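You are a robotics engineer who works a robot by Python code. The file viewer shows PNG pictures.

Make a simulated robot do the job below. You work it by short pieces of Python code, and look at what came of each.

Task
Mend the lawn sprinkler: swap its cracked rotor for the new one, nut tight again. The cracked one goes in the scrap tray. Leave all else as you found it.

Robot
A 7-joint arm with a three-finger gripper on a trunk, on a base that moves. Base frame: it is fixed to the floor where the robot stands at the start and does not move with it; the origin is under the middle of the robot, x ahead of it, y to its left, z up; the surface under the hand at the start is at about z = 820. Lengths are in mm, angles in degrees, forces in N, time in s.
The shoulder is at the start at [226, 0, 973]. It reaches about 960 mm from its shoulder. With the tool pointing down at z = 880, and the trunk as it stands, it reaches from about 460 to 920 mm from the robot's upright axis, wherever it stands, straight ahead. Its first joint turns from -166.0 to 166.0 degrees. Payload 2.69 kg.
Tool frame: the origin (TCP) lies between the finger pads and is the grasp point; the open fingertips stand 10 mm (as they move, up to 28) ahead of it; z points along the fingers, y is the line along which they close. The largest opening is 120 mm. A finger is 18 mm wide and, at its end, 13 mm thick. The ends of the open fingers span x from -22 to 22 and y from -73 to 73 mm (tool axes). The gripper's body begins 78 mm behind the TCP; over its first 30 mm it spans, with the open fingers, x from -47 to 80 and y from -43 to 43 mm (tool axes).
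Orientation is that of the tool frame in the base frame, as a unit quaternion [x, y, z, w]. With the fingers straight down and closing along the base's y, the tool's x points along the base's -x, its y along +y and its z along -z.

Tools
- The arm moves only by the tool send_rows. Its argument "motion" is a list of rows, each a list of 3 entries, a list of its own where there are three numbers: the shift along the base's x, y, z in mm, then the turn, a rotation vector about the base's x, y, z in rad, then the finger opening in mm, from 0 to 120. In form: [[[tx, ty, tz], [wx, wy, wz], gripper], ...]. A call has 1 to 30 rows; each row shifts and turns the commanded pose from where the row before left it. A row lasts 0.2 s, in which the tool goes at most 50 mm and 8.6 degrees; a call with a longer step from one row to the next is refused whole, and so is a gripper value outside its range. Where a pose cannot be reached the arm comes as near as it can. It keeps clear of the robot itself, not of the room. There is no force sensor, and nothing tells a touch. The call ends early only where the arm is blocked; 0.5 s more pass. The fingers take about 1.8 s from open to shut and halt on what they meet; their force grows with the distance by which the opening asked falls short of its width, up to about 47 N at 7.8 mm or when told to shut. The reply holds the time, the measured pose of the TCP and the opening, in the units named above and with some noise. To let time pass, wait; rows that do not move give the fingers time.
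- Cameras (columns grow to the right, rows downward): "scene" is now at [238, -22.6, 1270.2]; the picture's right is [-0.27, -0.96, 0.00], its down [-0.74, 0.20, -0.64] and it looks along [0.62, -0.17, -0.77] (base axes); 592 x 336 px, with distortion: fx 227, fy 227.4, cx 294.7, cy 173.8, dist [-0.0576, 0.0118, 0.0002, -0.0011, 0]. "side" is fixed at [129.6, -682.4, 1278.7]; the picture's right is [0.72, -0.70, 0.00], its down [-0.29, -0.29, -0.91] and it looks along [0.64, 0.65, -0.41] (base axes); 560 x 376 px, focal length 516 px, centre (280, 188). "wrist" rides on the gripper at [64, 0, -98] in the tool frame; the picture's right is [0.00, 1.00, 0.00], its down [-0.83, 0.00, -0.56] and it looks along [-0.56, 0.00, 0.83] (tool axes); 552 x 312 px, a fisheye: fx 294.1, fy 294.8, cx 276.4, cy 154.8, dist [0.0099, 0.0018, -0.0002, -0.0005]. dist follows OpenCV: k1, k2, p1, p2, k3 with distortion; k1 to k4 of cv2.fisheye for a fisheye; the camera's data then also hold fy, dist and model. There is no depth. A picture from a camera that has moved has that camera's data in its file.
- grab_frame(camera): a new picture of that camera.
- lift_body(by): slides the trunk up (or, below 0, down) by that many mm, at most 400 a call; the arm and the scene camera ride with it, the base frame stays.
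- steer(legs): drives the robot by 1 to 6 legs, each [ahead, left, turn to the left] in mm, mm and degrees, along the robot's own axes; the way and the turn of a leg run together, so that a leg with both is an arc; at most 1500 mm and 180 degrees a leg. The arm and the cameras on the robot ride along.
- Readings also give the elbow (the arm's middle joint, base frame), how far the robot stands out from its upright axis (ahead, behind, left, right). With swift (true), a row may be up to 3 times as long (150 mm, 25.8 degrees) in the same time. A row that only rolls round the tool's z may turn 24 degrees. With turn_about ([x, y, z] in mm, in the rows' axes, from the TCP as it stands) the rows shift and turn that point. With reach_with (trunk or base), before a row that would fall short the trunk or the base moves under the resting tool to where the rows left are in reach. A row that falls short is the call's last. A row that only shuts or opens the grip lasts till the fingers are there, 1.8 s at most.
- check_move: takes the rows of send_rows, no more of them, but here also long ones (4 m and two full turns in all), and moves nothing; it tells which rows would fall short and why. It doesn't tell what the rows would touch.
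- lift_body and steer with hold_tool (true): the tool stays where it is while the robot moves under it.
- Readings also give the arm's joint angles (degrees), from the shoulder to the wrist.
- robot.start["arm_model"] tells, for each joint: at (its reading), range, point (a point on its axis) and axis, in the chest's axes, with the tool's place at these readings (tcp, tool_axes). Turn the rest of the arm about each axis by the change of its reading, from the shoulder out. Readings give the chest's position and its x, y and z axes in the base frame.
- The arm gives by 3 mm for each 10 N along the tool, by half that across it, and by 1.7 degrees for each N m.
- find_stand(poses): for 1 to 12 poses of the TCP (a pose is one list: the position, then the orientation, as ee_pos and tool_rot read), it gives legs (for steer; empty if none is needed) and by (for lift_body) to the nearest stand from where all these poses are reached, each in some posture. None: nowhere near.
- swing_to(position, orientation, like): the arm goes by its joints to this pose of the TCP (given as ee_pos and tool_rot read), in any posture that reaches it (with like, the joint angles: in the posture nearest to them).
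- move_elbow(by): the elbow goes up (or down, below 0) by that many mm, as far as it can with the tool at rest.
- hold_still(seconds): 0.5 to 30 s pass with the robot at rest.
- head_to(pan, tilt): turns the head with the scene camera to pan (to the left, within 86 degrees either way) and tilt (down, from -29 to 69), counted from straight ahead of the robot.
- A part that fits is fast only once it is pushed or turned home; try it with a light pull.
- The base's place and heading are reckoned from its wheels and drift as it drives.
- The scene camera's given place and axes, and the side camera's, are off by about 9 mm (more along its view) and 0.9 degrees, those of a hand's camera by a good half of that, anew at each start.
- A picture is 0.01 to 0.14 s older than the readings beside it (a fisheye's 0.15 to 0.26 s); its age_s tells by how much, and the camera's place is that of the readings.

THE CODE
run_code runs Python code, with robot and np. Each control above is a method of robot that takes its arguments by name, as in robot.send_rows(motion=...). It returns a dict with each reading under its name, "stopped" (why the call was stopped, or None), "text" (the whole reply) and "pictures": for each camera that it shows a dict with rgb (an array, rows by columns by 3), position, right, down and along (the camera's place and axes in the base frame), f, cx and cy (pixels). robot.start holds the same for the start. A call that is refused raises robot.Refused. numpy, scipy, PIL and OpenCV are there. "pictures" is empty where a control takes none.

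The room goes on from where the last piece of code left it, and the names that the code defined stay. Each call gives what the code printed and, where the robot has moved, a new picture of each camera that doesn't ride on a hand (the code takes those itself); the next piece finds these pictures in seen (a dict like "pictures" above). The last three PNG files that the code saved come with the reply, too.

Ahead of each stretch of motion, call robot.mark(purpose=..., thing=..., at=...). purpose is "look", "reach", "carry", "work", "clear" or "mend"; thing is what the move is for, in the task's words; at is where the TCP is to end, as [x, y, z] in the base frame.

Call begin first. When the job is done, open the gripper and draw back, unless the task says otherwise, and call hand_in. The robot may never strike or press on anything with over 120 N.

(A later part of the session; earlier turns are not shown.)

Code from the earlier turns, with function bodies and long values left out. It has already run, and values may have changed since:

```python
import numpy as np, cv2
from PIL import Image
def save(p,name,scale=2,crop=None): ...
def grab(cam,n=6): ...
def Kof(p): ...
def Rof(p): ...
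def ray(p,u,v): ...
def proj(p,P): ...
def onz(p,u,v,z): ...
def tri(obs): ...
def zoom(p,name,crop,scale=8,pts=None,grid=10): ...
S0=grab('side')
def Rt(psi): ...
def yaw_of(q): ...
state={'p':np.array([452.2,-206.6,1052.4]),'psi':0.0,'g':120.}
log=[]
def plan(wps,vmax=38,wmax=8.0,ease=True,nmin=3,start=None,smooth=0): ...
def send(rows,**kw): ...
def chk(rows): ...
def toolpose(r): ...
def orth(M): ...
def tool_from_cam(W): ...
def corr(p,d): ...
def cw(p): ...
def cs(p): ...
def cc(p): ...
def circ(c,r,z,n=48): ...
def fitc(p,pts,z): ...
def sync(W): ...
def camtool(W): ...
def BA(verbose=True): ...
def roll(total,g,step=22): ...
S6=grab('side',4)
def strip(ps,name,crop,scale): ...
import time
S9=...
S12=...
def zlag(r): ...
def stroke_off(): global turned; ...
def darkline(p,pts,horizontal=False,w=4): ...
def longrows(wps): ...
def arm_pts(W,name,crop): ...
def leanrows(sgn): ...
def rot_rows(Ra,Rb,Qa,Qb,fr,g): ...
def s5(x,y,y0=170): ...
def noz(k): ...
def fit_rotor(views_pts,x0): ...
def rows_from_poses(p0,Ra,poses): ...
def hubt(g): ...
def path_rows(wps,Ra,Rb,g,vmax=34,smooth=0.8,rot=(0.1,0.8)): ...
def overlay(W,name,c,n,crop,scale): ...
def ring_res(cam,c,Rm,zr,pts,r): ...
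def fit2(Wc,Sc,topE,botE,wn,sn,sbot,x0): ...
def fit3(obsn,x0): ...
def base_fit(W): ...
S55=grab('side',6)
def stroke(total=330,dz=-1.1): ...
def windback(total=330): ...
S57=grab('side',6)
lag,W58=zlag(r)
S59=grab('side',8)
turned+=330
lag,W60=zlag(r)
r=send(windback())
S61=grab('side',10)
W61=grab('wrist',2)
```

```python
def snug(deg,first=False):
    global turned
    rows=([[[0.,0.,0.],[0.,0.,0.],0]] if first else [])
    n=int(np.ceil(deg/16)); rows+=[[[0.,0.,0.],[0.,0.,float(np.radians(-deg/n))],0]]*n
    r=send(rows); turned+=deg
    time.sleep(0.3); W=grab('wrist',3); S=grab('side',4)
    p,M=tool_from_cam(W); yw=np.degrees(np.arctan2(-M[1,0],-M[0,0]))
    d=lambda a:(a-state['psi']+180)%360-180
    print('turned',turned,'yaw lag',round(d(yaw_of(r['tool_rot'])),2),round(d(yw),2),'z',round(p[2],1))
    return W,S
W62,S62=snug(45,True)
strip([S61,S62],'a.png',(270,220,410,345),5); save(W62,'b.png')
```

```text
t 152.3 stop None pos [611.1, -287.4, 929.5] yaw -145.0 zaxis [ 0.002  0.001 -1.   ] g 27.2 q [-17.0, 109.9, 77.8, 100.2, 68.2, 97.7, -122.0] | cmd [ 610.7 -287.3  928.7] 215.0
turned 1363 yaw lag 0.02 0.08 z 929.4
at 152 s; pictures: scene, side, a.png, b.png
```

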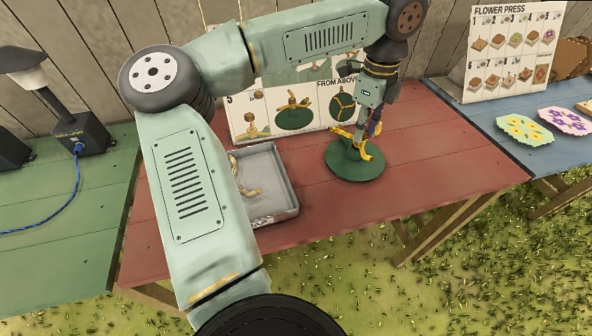

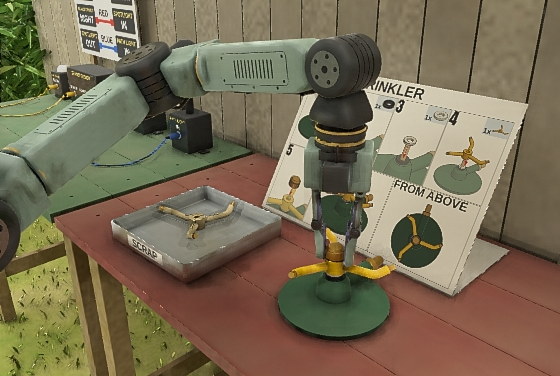

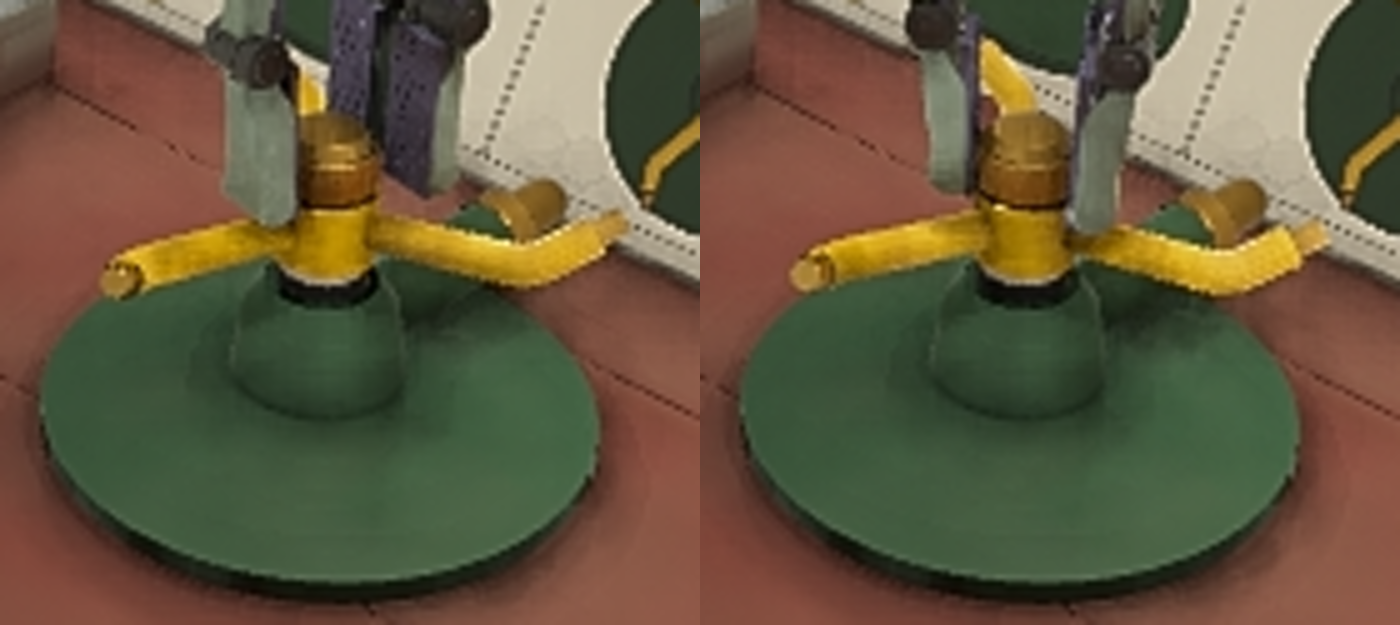

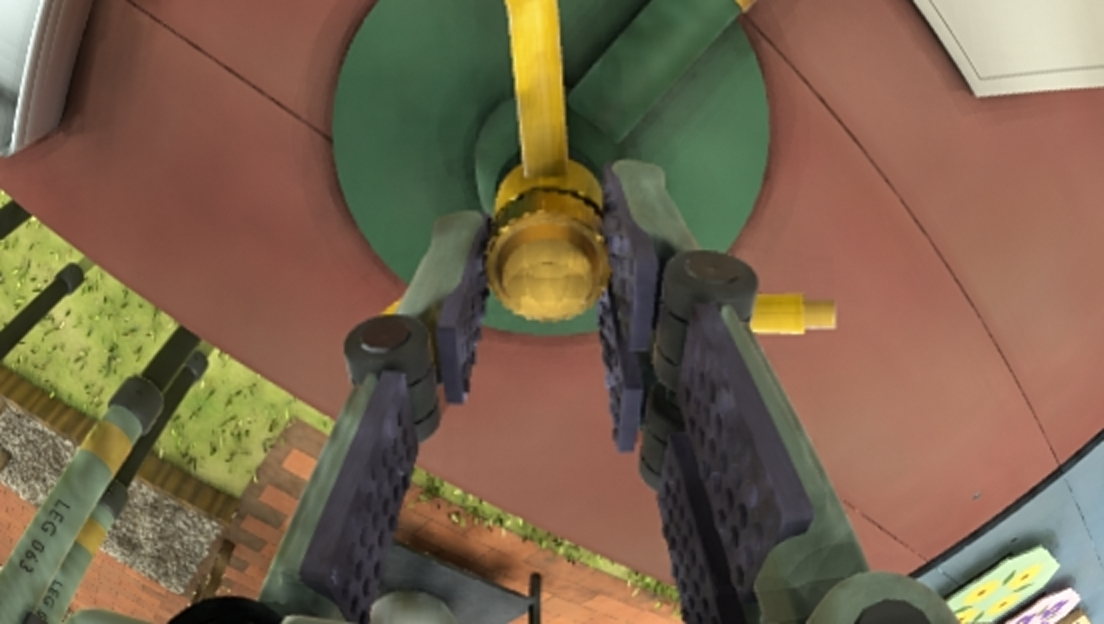

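```python
def conn(S,ref):
    t=cv2.cvtColor(ref['rgb'][254:264,370:386],cv2.COLOR_RGB2GRAY).astype(np.float32)
    im=cv2.cvtColor(S['rgb'][244:274,356:400],cv2.COLOR_RGB2GRAY).astype(np.float32)
    m=cv2.matchTemplate(im,t,cv2.TM_CCOEFF_NORMED); _,mx,_,loc=cv2.minMaxLoc(m)
    return round(mx,2),loc[0]-14,loc[1]-10
print(conn(S62,S61))
Ws=[W62];Ss=[S62]
for k in range(3):
    W,S=snug(28); Ws.append(W); Ss.append(S); c=conn(S,S61); print(c)
    lag=(yaw_of(log[-1]['tool_rot'])-state['psi']+180)%360-180
    if lag>0.6 or c[0]<0.8 or abs(c[1])>1 or abs(c[2])>1: break
strip(Ws,'b.png',(230,65,320,175),4); strip(Ss,'a.png',(300,225,400,305),3)
```

```text
(1.0, 0, 0)
t 153.0 stop None pos [609.7, -287.5, 928.0] yaw -172.9 zaxis [ 0.002  0.    -1.   ] g 27.2 q [-16.4, 107.2, 75.7, 100.2, 70.3, 100.3, -94.9] | cmd [ 610.7 -287.3  928.7] 187.0
turned 1391 yaw lag 0.11 0.05 z 930.5
(1.0, 0, 0)
t 153.8 stop None pos [610.1, -287.2, 927.9] yaw 159.2 zaxis [ 0.004 -0.003 -1.   ] g 27.2 q [-16.3, 106.6, 75.2, 100.2, 70.8, 100.8, -67.1] | cmd [ 610.7 -287.3  928.7] 159.0
turned 1419 yaw lag 0.15 0.12 z 929.6
(0.99, 0, 0)
t 154.6 stop None pos [610.4, -288.8, 928.8] yaw 131.7 zaxis [ 0.008 -0.006 -1.   ] g 26.8 q [-16.2, 105.8, 74.3, 100.4, 71.7, 101.6, -40.0] | cmd [ 610.7 -287.3  928.7] 131.0
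turned 1447 yaw lag 0.69 0.6 z 929.7
(0.99, 0, 0)
at 155 s; pictures: scene, side, b.png, a.png
```

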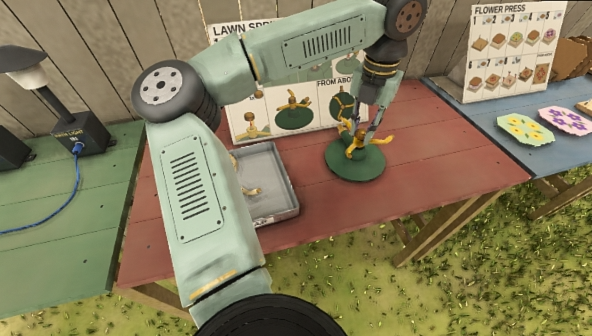

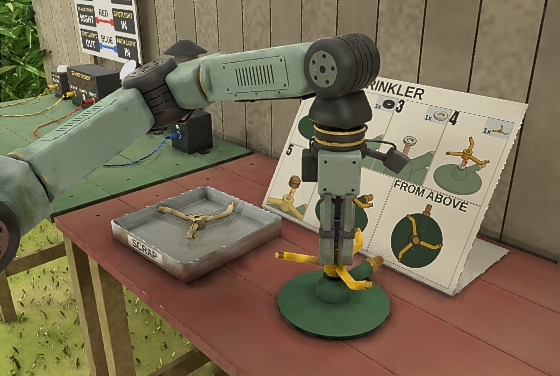

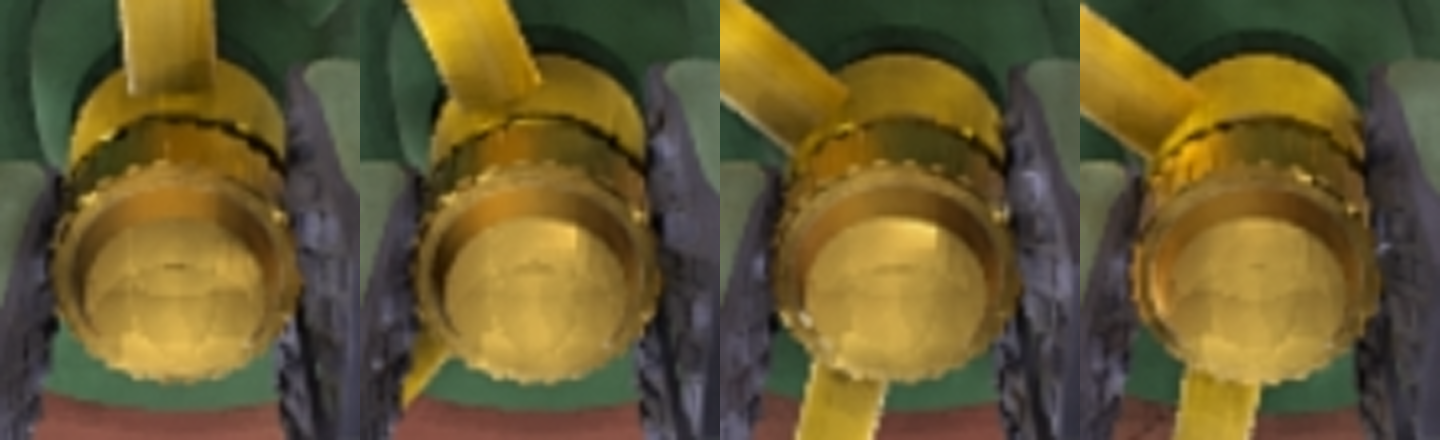

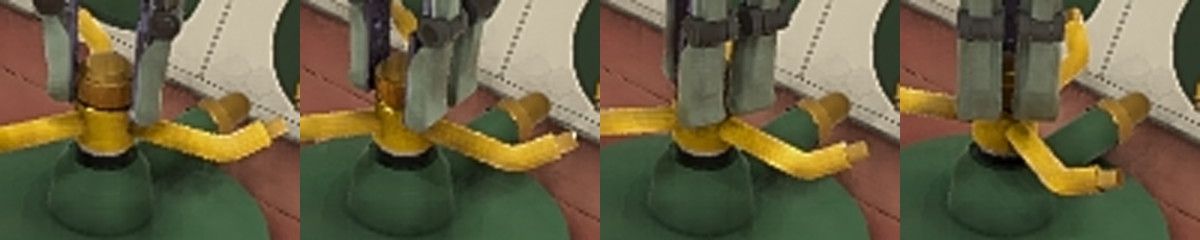

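```python
W,S=snug(14); Ws.append(W); Ss.append(S); print(conn(S,S61))
strip(Ws[-3:],'b.png',(220,55,330,185),4); strip(Ss[-3:],'a.png',(300,225,400,305),4)
```

```text
t 155.2 stop None pos [610.9, -288.5, 928.2] yaw 117.6 zaxis [ 0.003  0.001 -1.   ] g 26.8 q [-15.4, 104.7, 73.6, 99.8, 72.3, 103.3, -26.1] | cmd [ 610.7 -287.3  928.7] 117.0
turned 1461 yaw lag 0.58 0.6 z 930.5
(1.0, 0, 0)
at 155 s; pictures: scene, side, b.png, a.png
```

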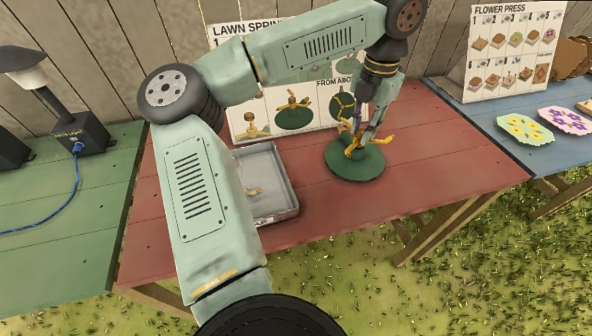

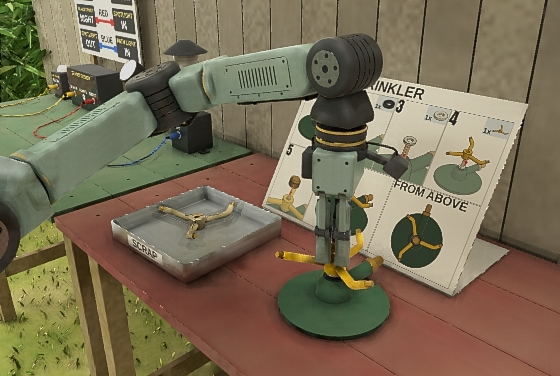

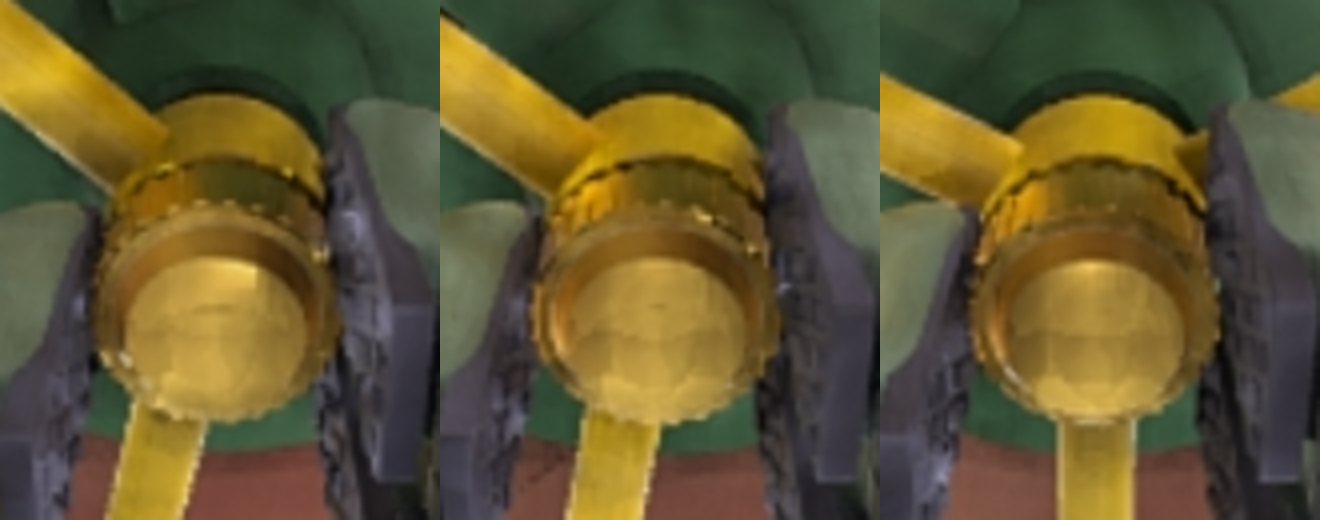

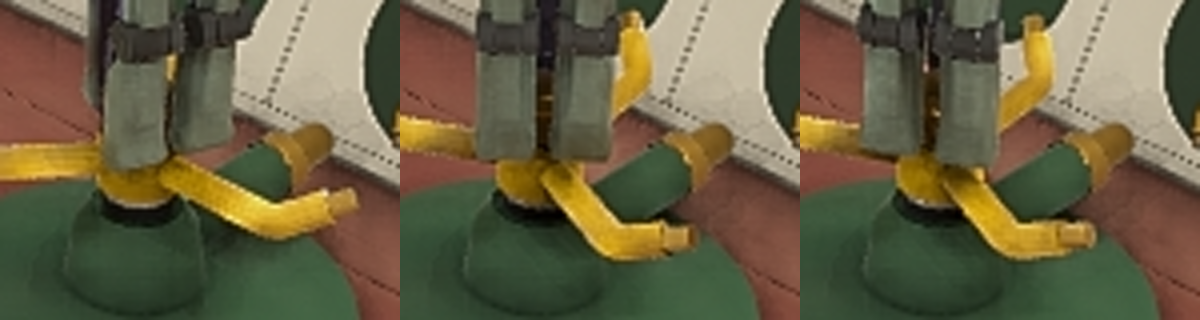

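```python
Wn=grab('wrist',12); Ws[-1]=Wn
zoom(Wn,'a.png',(235,80,315,170),12)
ims=[cv2.resize(w['rgb'][85:168,238:312],None,fx=6,fy=6,interpolation=cv2.INTER_LANCZOS4) for w in Ws]
ims.append(np.zeros_like(ims[0]))
Image.fromarray(np.vstack([np.hstack(ims[:3]),np.hstack(ims[3:6])])).save('b.png')
print(log[3]['text'][:600])
```

```text
time_s: 7.0
ee_pos: [611.2, -286.8, 928.7]
tool_rot: [0.443, 0.896, -0.001, -0.001]
gripper_width: 27.0
joint angles: [-15.5, 103.7, 73.1, 100.0, 73.0, 103.7, 143.9]
elbow: [572.6, 58.1, 1067.4]
joints allow a turn about the tool's z of: [30.0, -320.0]
trunk travel left (down, up): [-550.0, 63.0]
robot x, y, heading: [1.6, 0.3, -0.0]
stands out: [665.0, 306.0, 306.0, 333.0]
chest position: [125.0, -0.3, 972.8]
chest axes: [[1.0, 0.0, 0.0002], [0.0, 1.0, -0.0002], [-0.0002, 0.0002, 1.0]]
head pan, tilt: [-15.5, 50.1]
at 155 s; pictures: a.png, b.png
```

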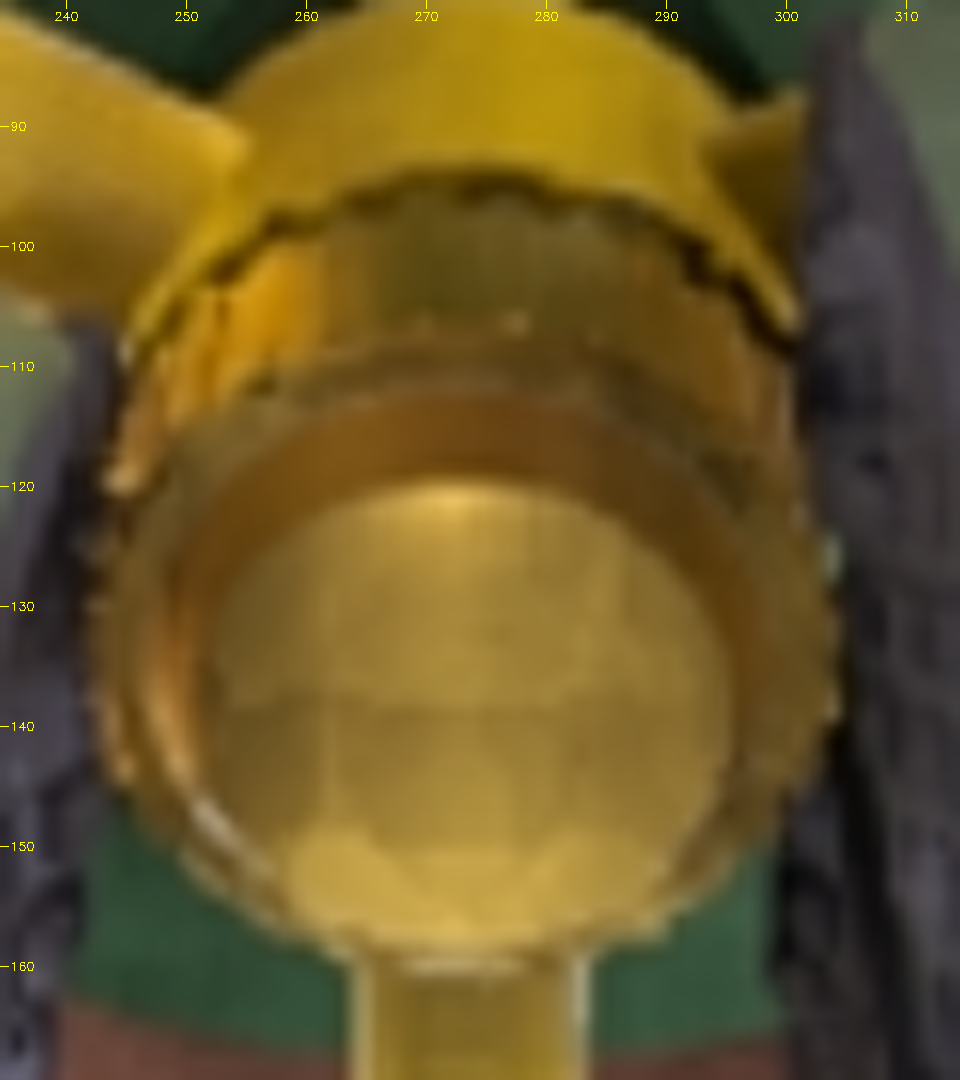

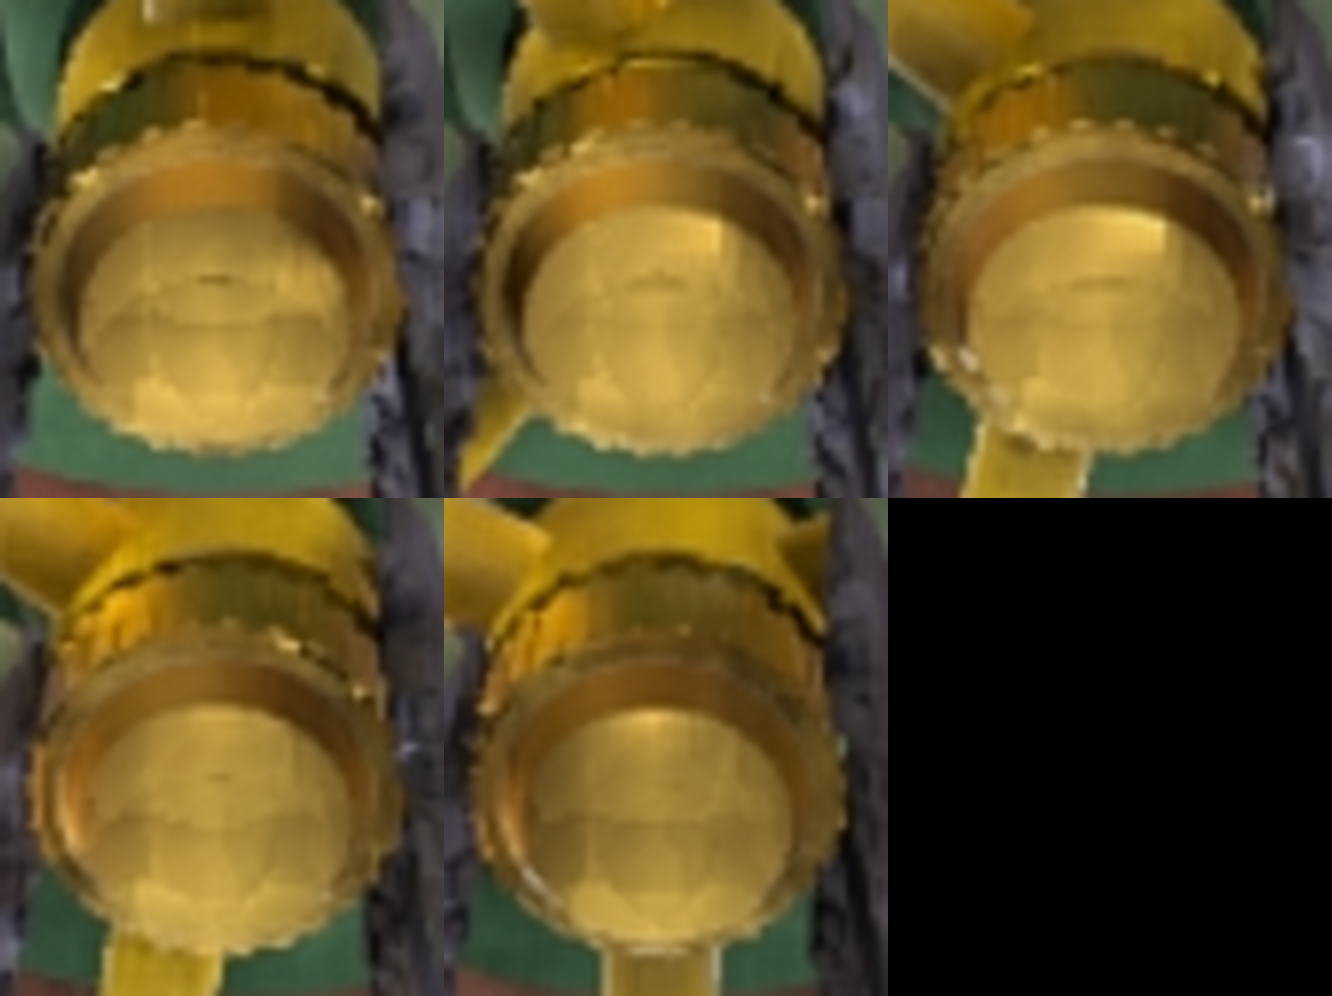

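```python
W,S=snug(21); W=grab('wrist',12); Ws.append(W); Ss.append(S); print(conn(S,S61))
ims=[cv2.resize(w['rgb'][85:168,238:312],None,fx=6,fy=6,interpolation=cv2.INTER_LANCZOS4) for w in Ws]
Image.fromarray(np.vstack([np.hstack(ims[:3]),np.hstack(ims[3:6])])).save('b.png')
strip(Ss[-3:],'a.png',(300,225,400,305),4)
```

```text
t 156.0 stop None pos [610.5, -287.0, 929.4] yaw 96.6 zaxis [ 0.003  0.003 -1.   ] g 27.3 q [-16.0, 105.7, 74.6, 100.2, 71.6, 101.9, -4.9] | cmd [ 610.7 -287.3  928.7] 96.0
turned 1482 yaw lag 0.65 0.63 z 929.9
(0.89, 2, 1)
at 156 s; pictures: scene, side, b.png, a.png
```

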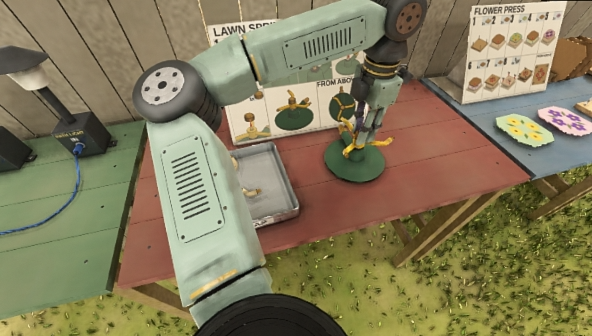

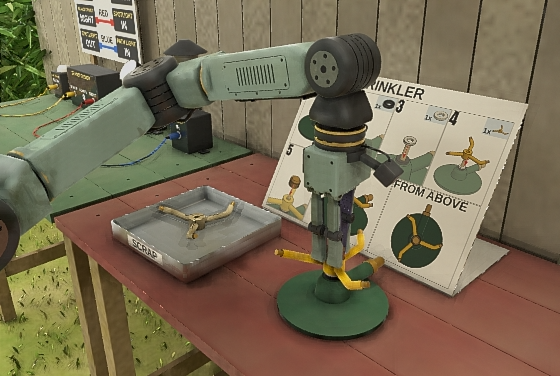

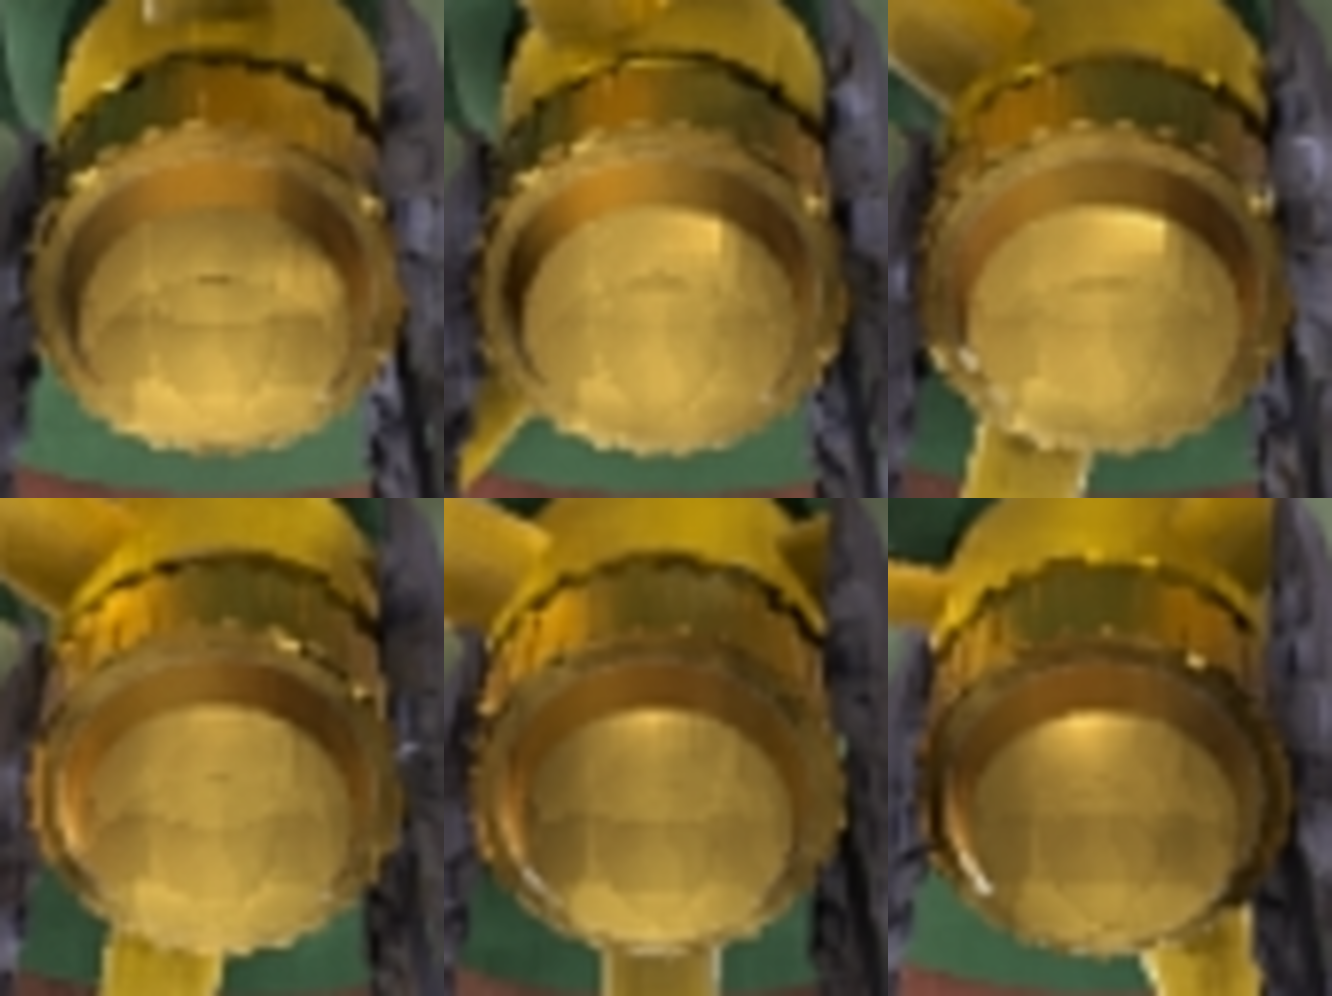

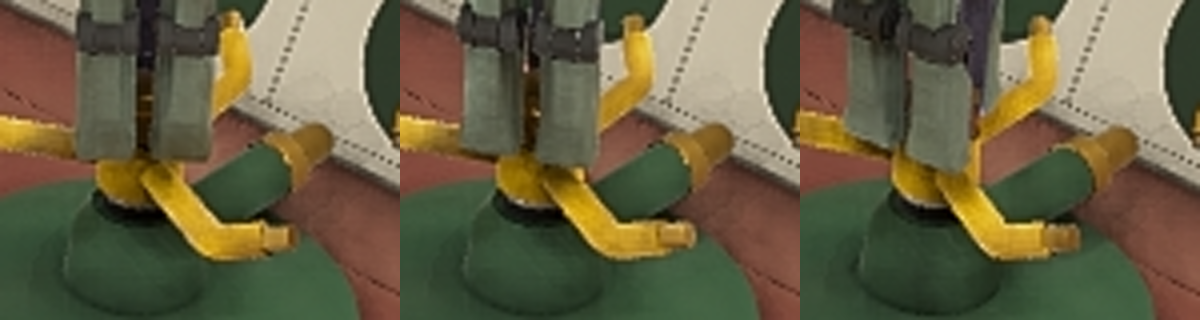

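```python
robot.mark(purpose='clear',thing='nut',at=[575,-275,1020])
rows=[[[0.,0.,0.],[0.,0.,0.],44]]
for d in ([0,0,8],[0,0,18],[-3,1,22],[-10,3.5,20],[-13,4.5,15],[-9.7,3.3,8.3]):
    rows.append([[float(x) for x in d],[0.,0.,0.],50])
print(chk(rows)['text'])
r=send(rows)
time.sleep(0.3); W70=grab('wrist',6); S70=grab('side',12); C70=grab('scene',8)
strip([S0,S70],'a.png',(305,225,370,300),10); save(W70,'b.png')
strip([S0,S70],'c.png',(90,160,420,350),2)
```

```text
7 every row is in reach
every row is in reach
t 158.3 stop None pos [574.9, -274.0, 1020.1] yaw 96.2 zaxis [ 0.005  0.003 -1.   ] g 50.2 q [-16.7, 113.0, 66.2, 98.1, 62.7, 108.3, -6.9] | cmd [ 575. -275. 1020.] 96.0
at 158 s; pictures: scene, side, a.png, b.png, c.png
```

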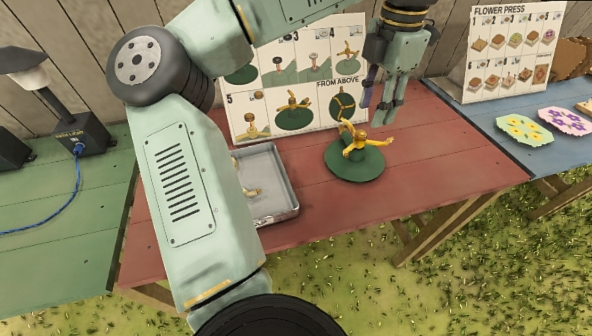

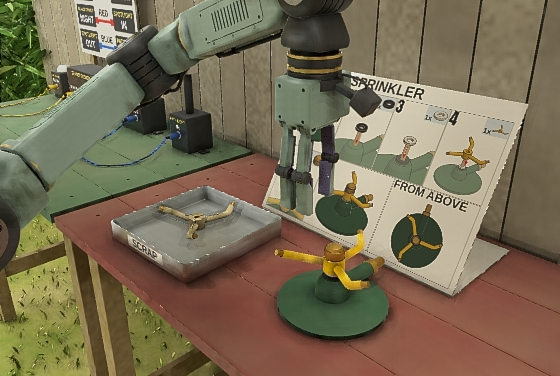

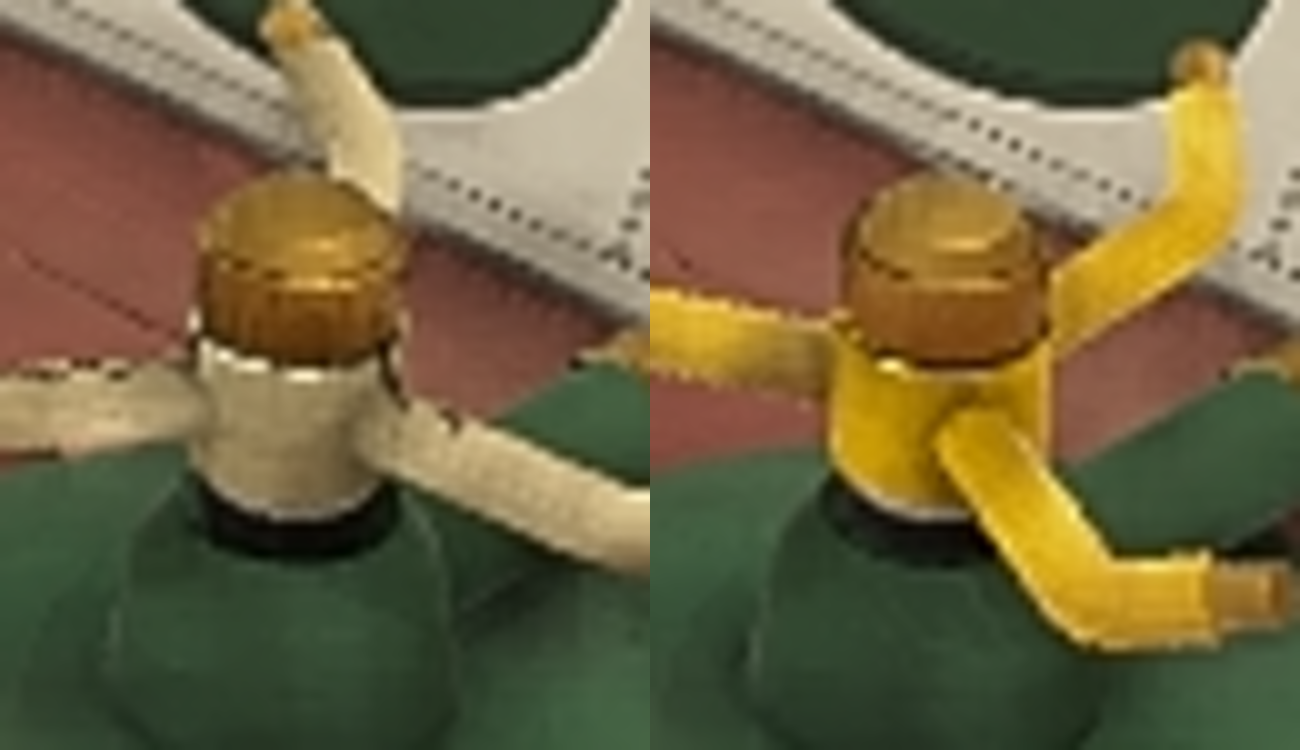

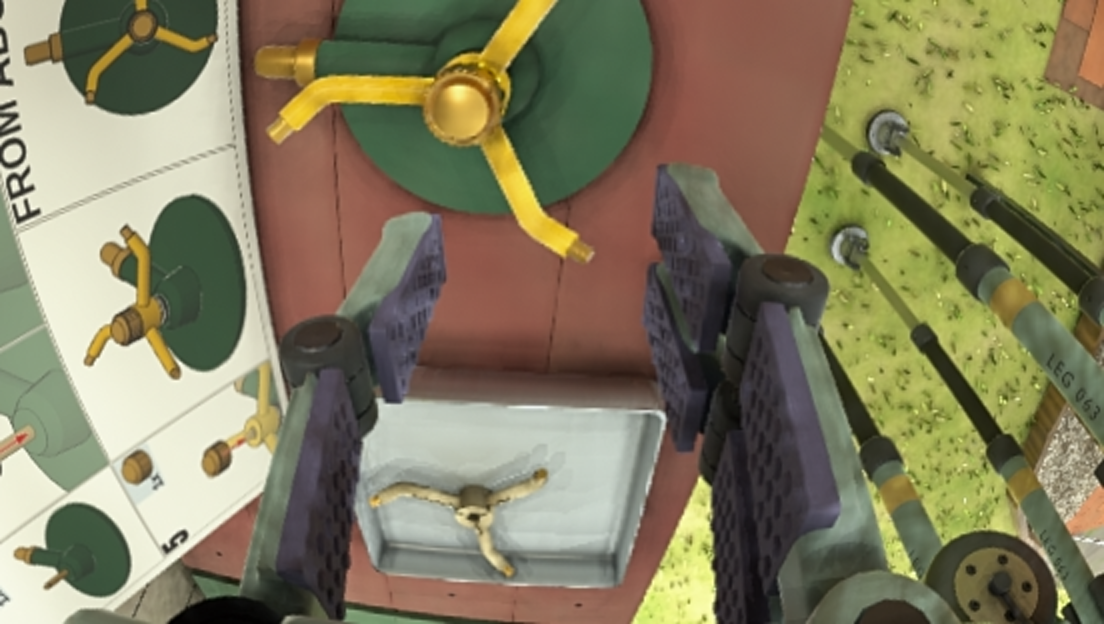

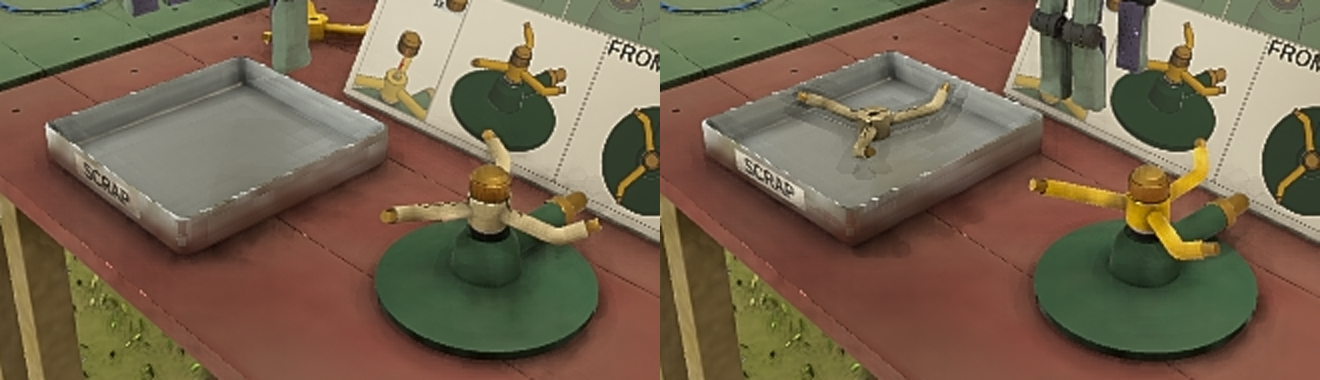

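Request:
hand_in()

```text
Handed in.
```

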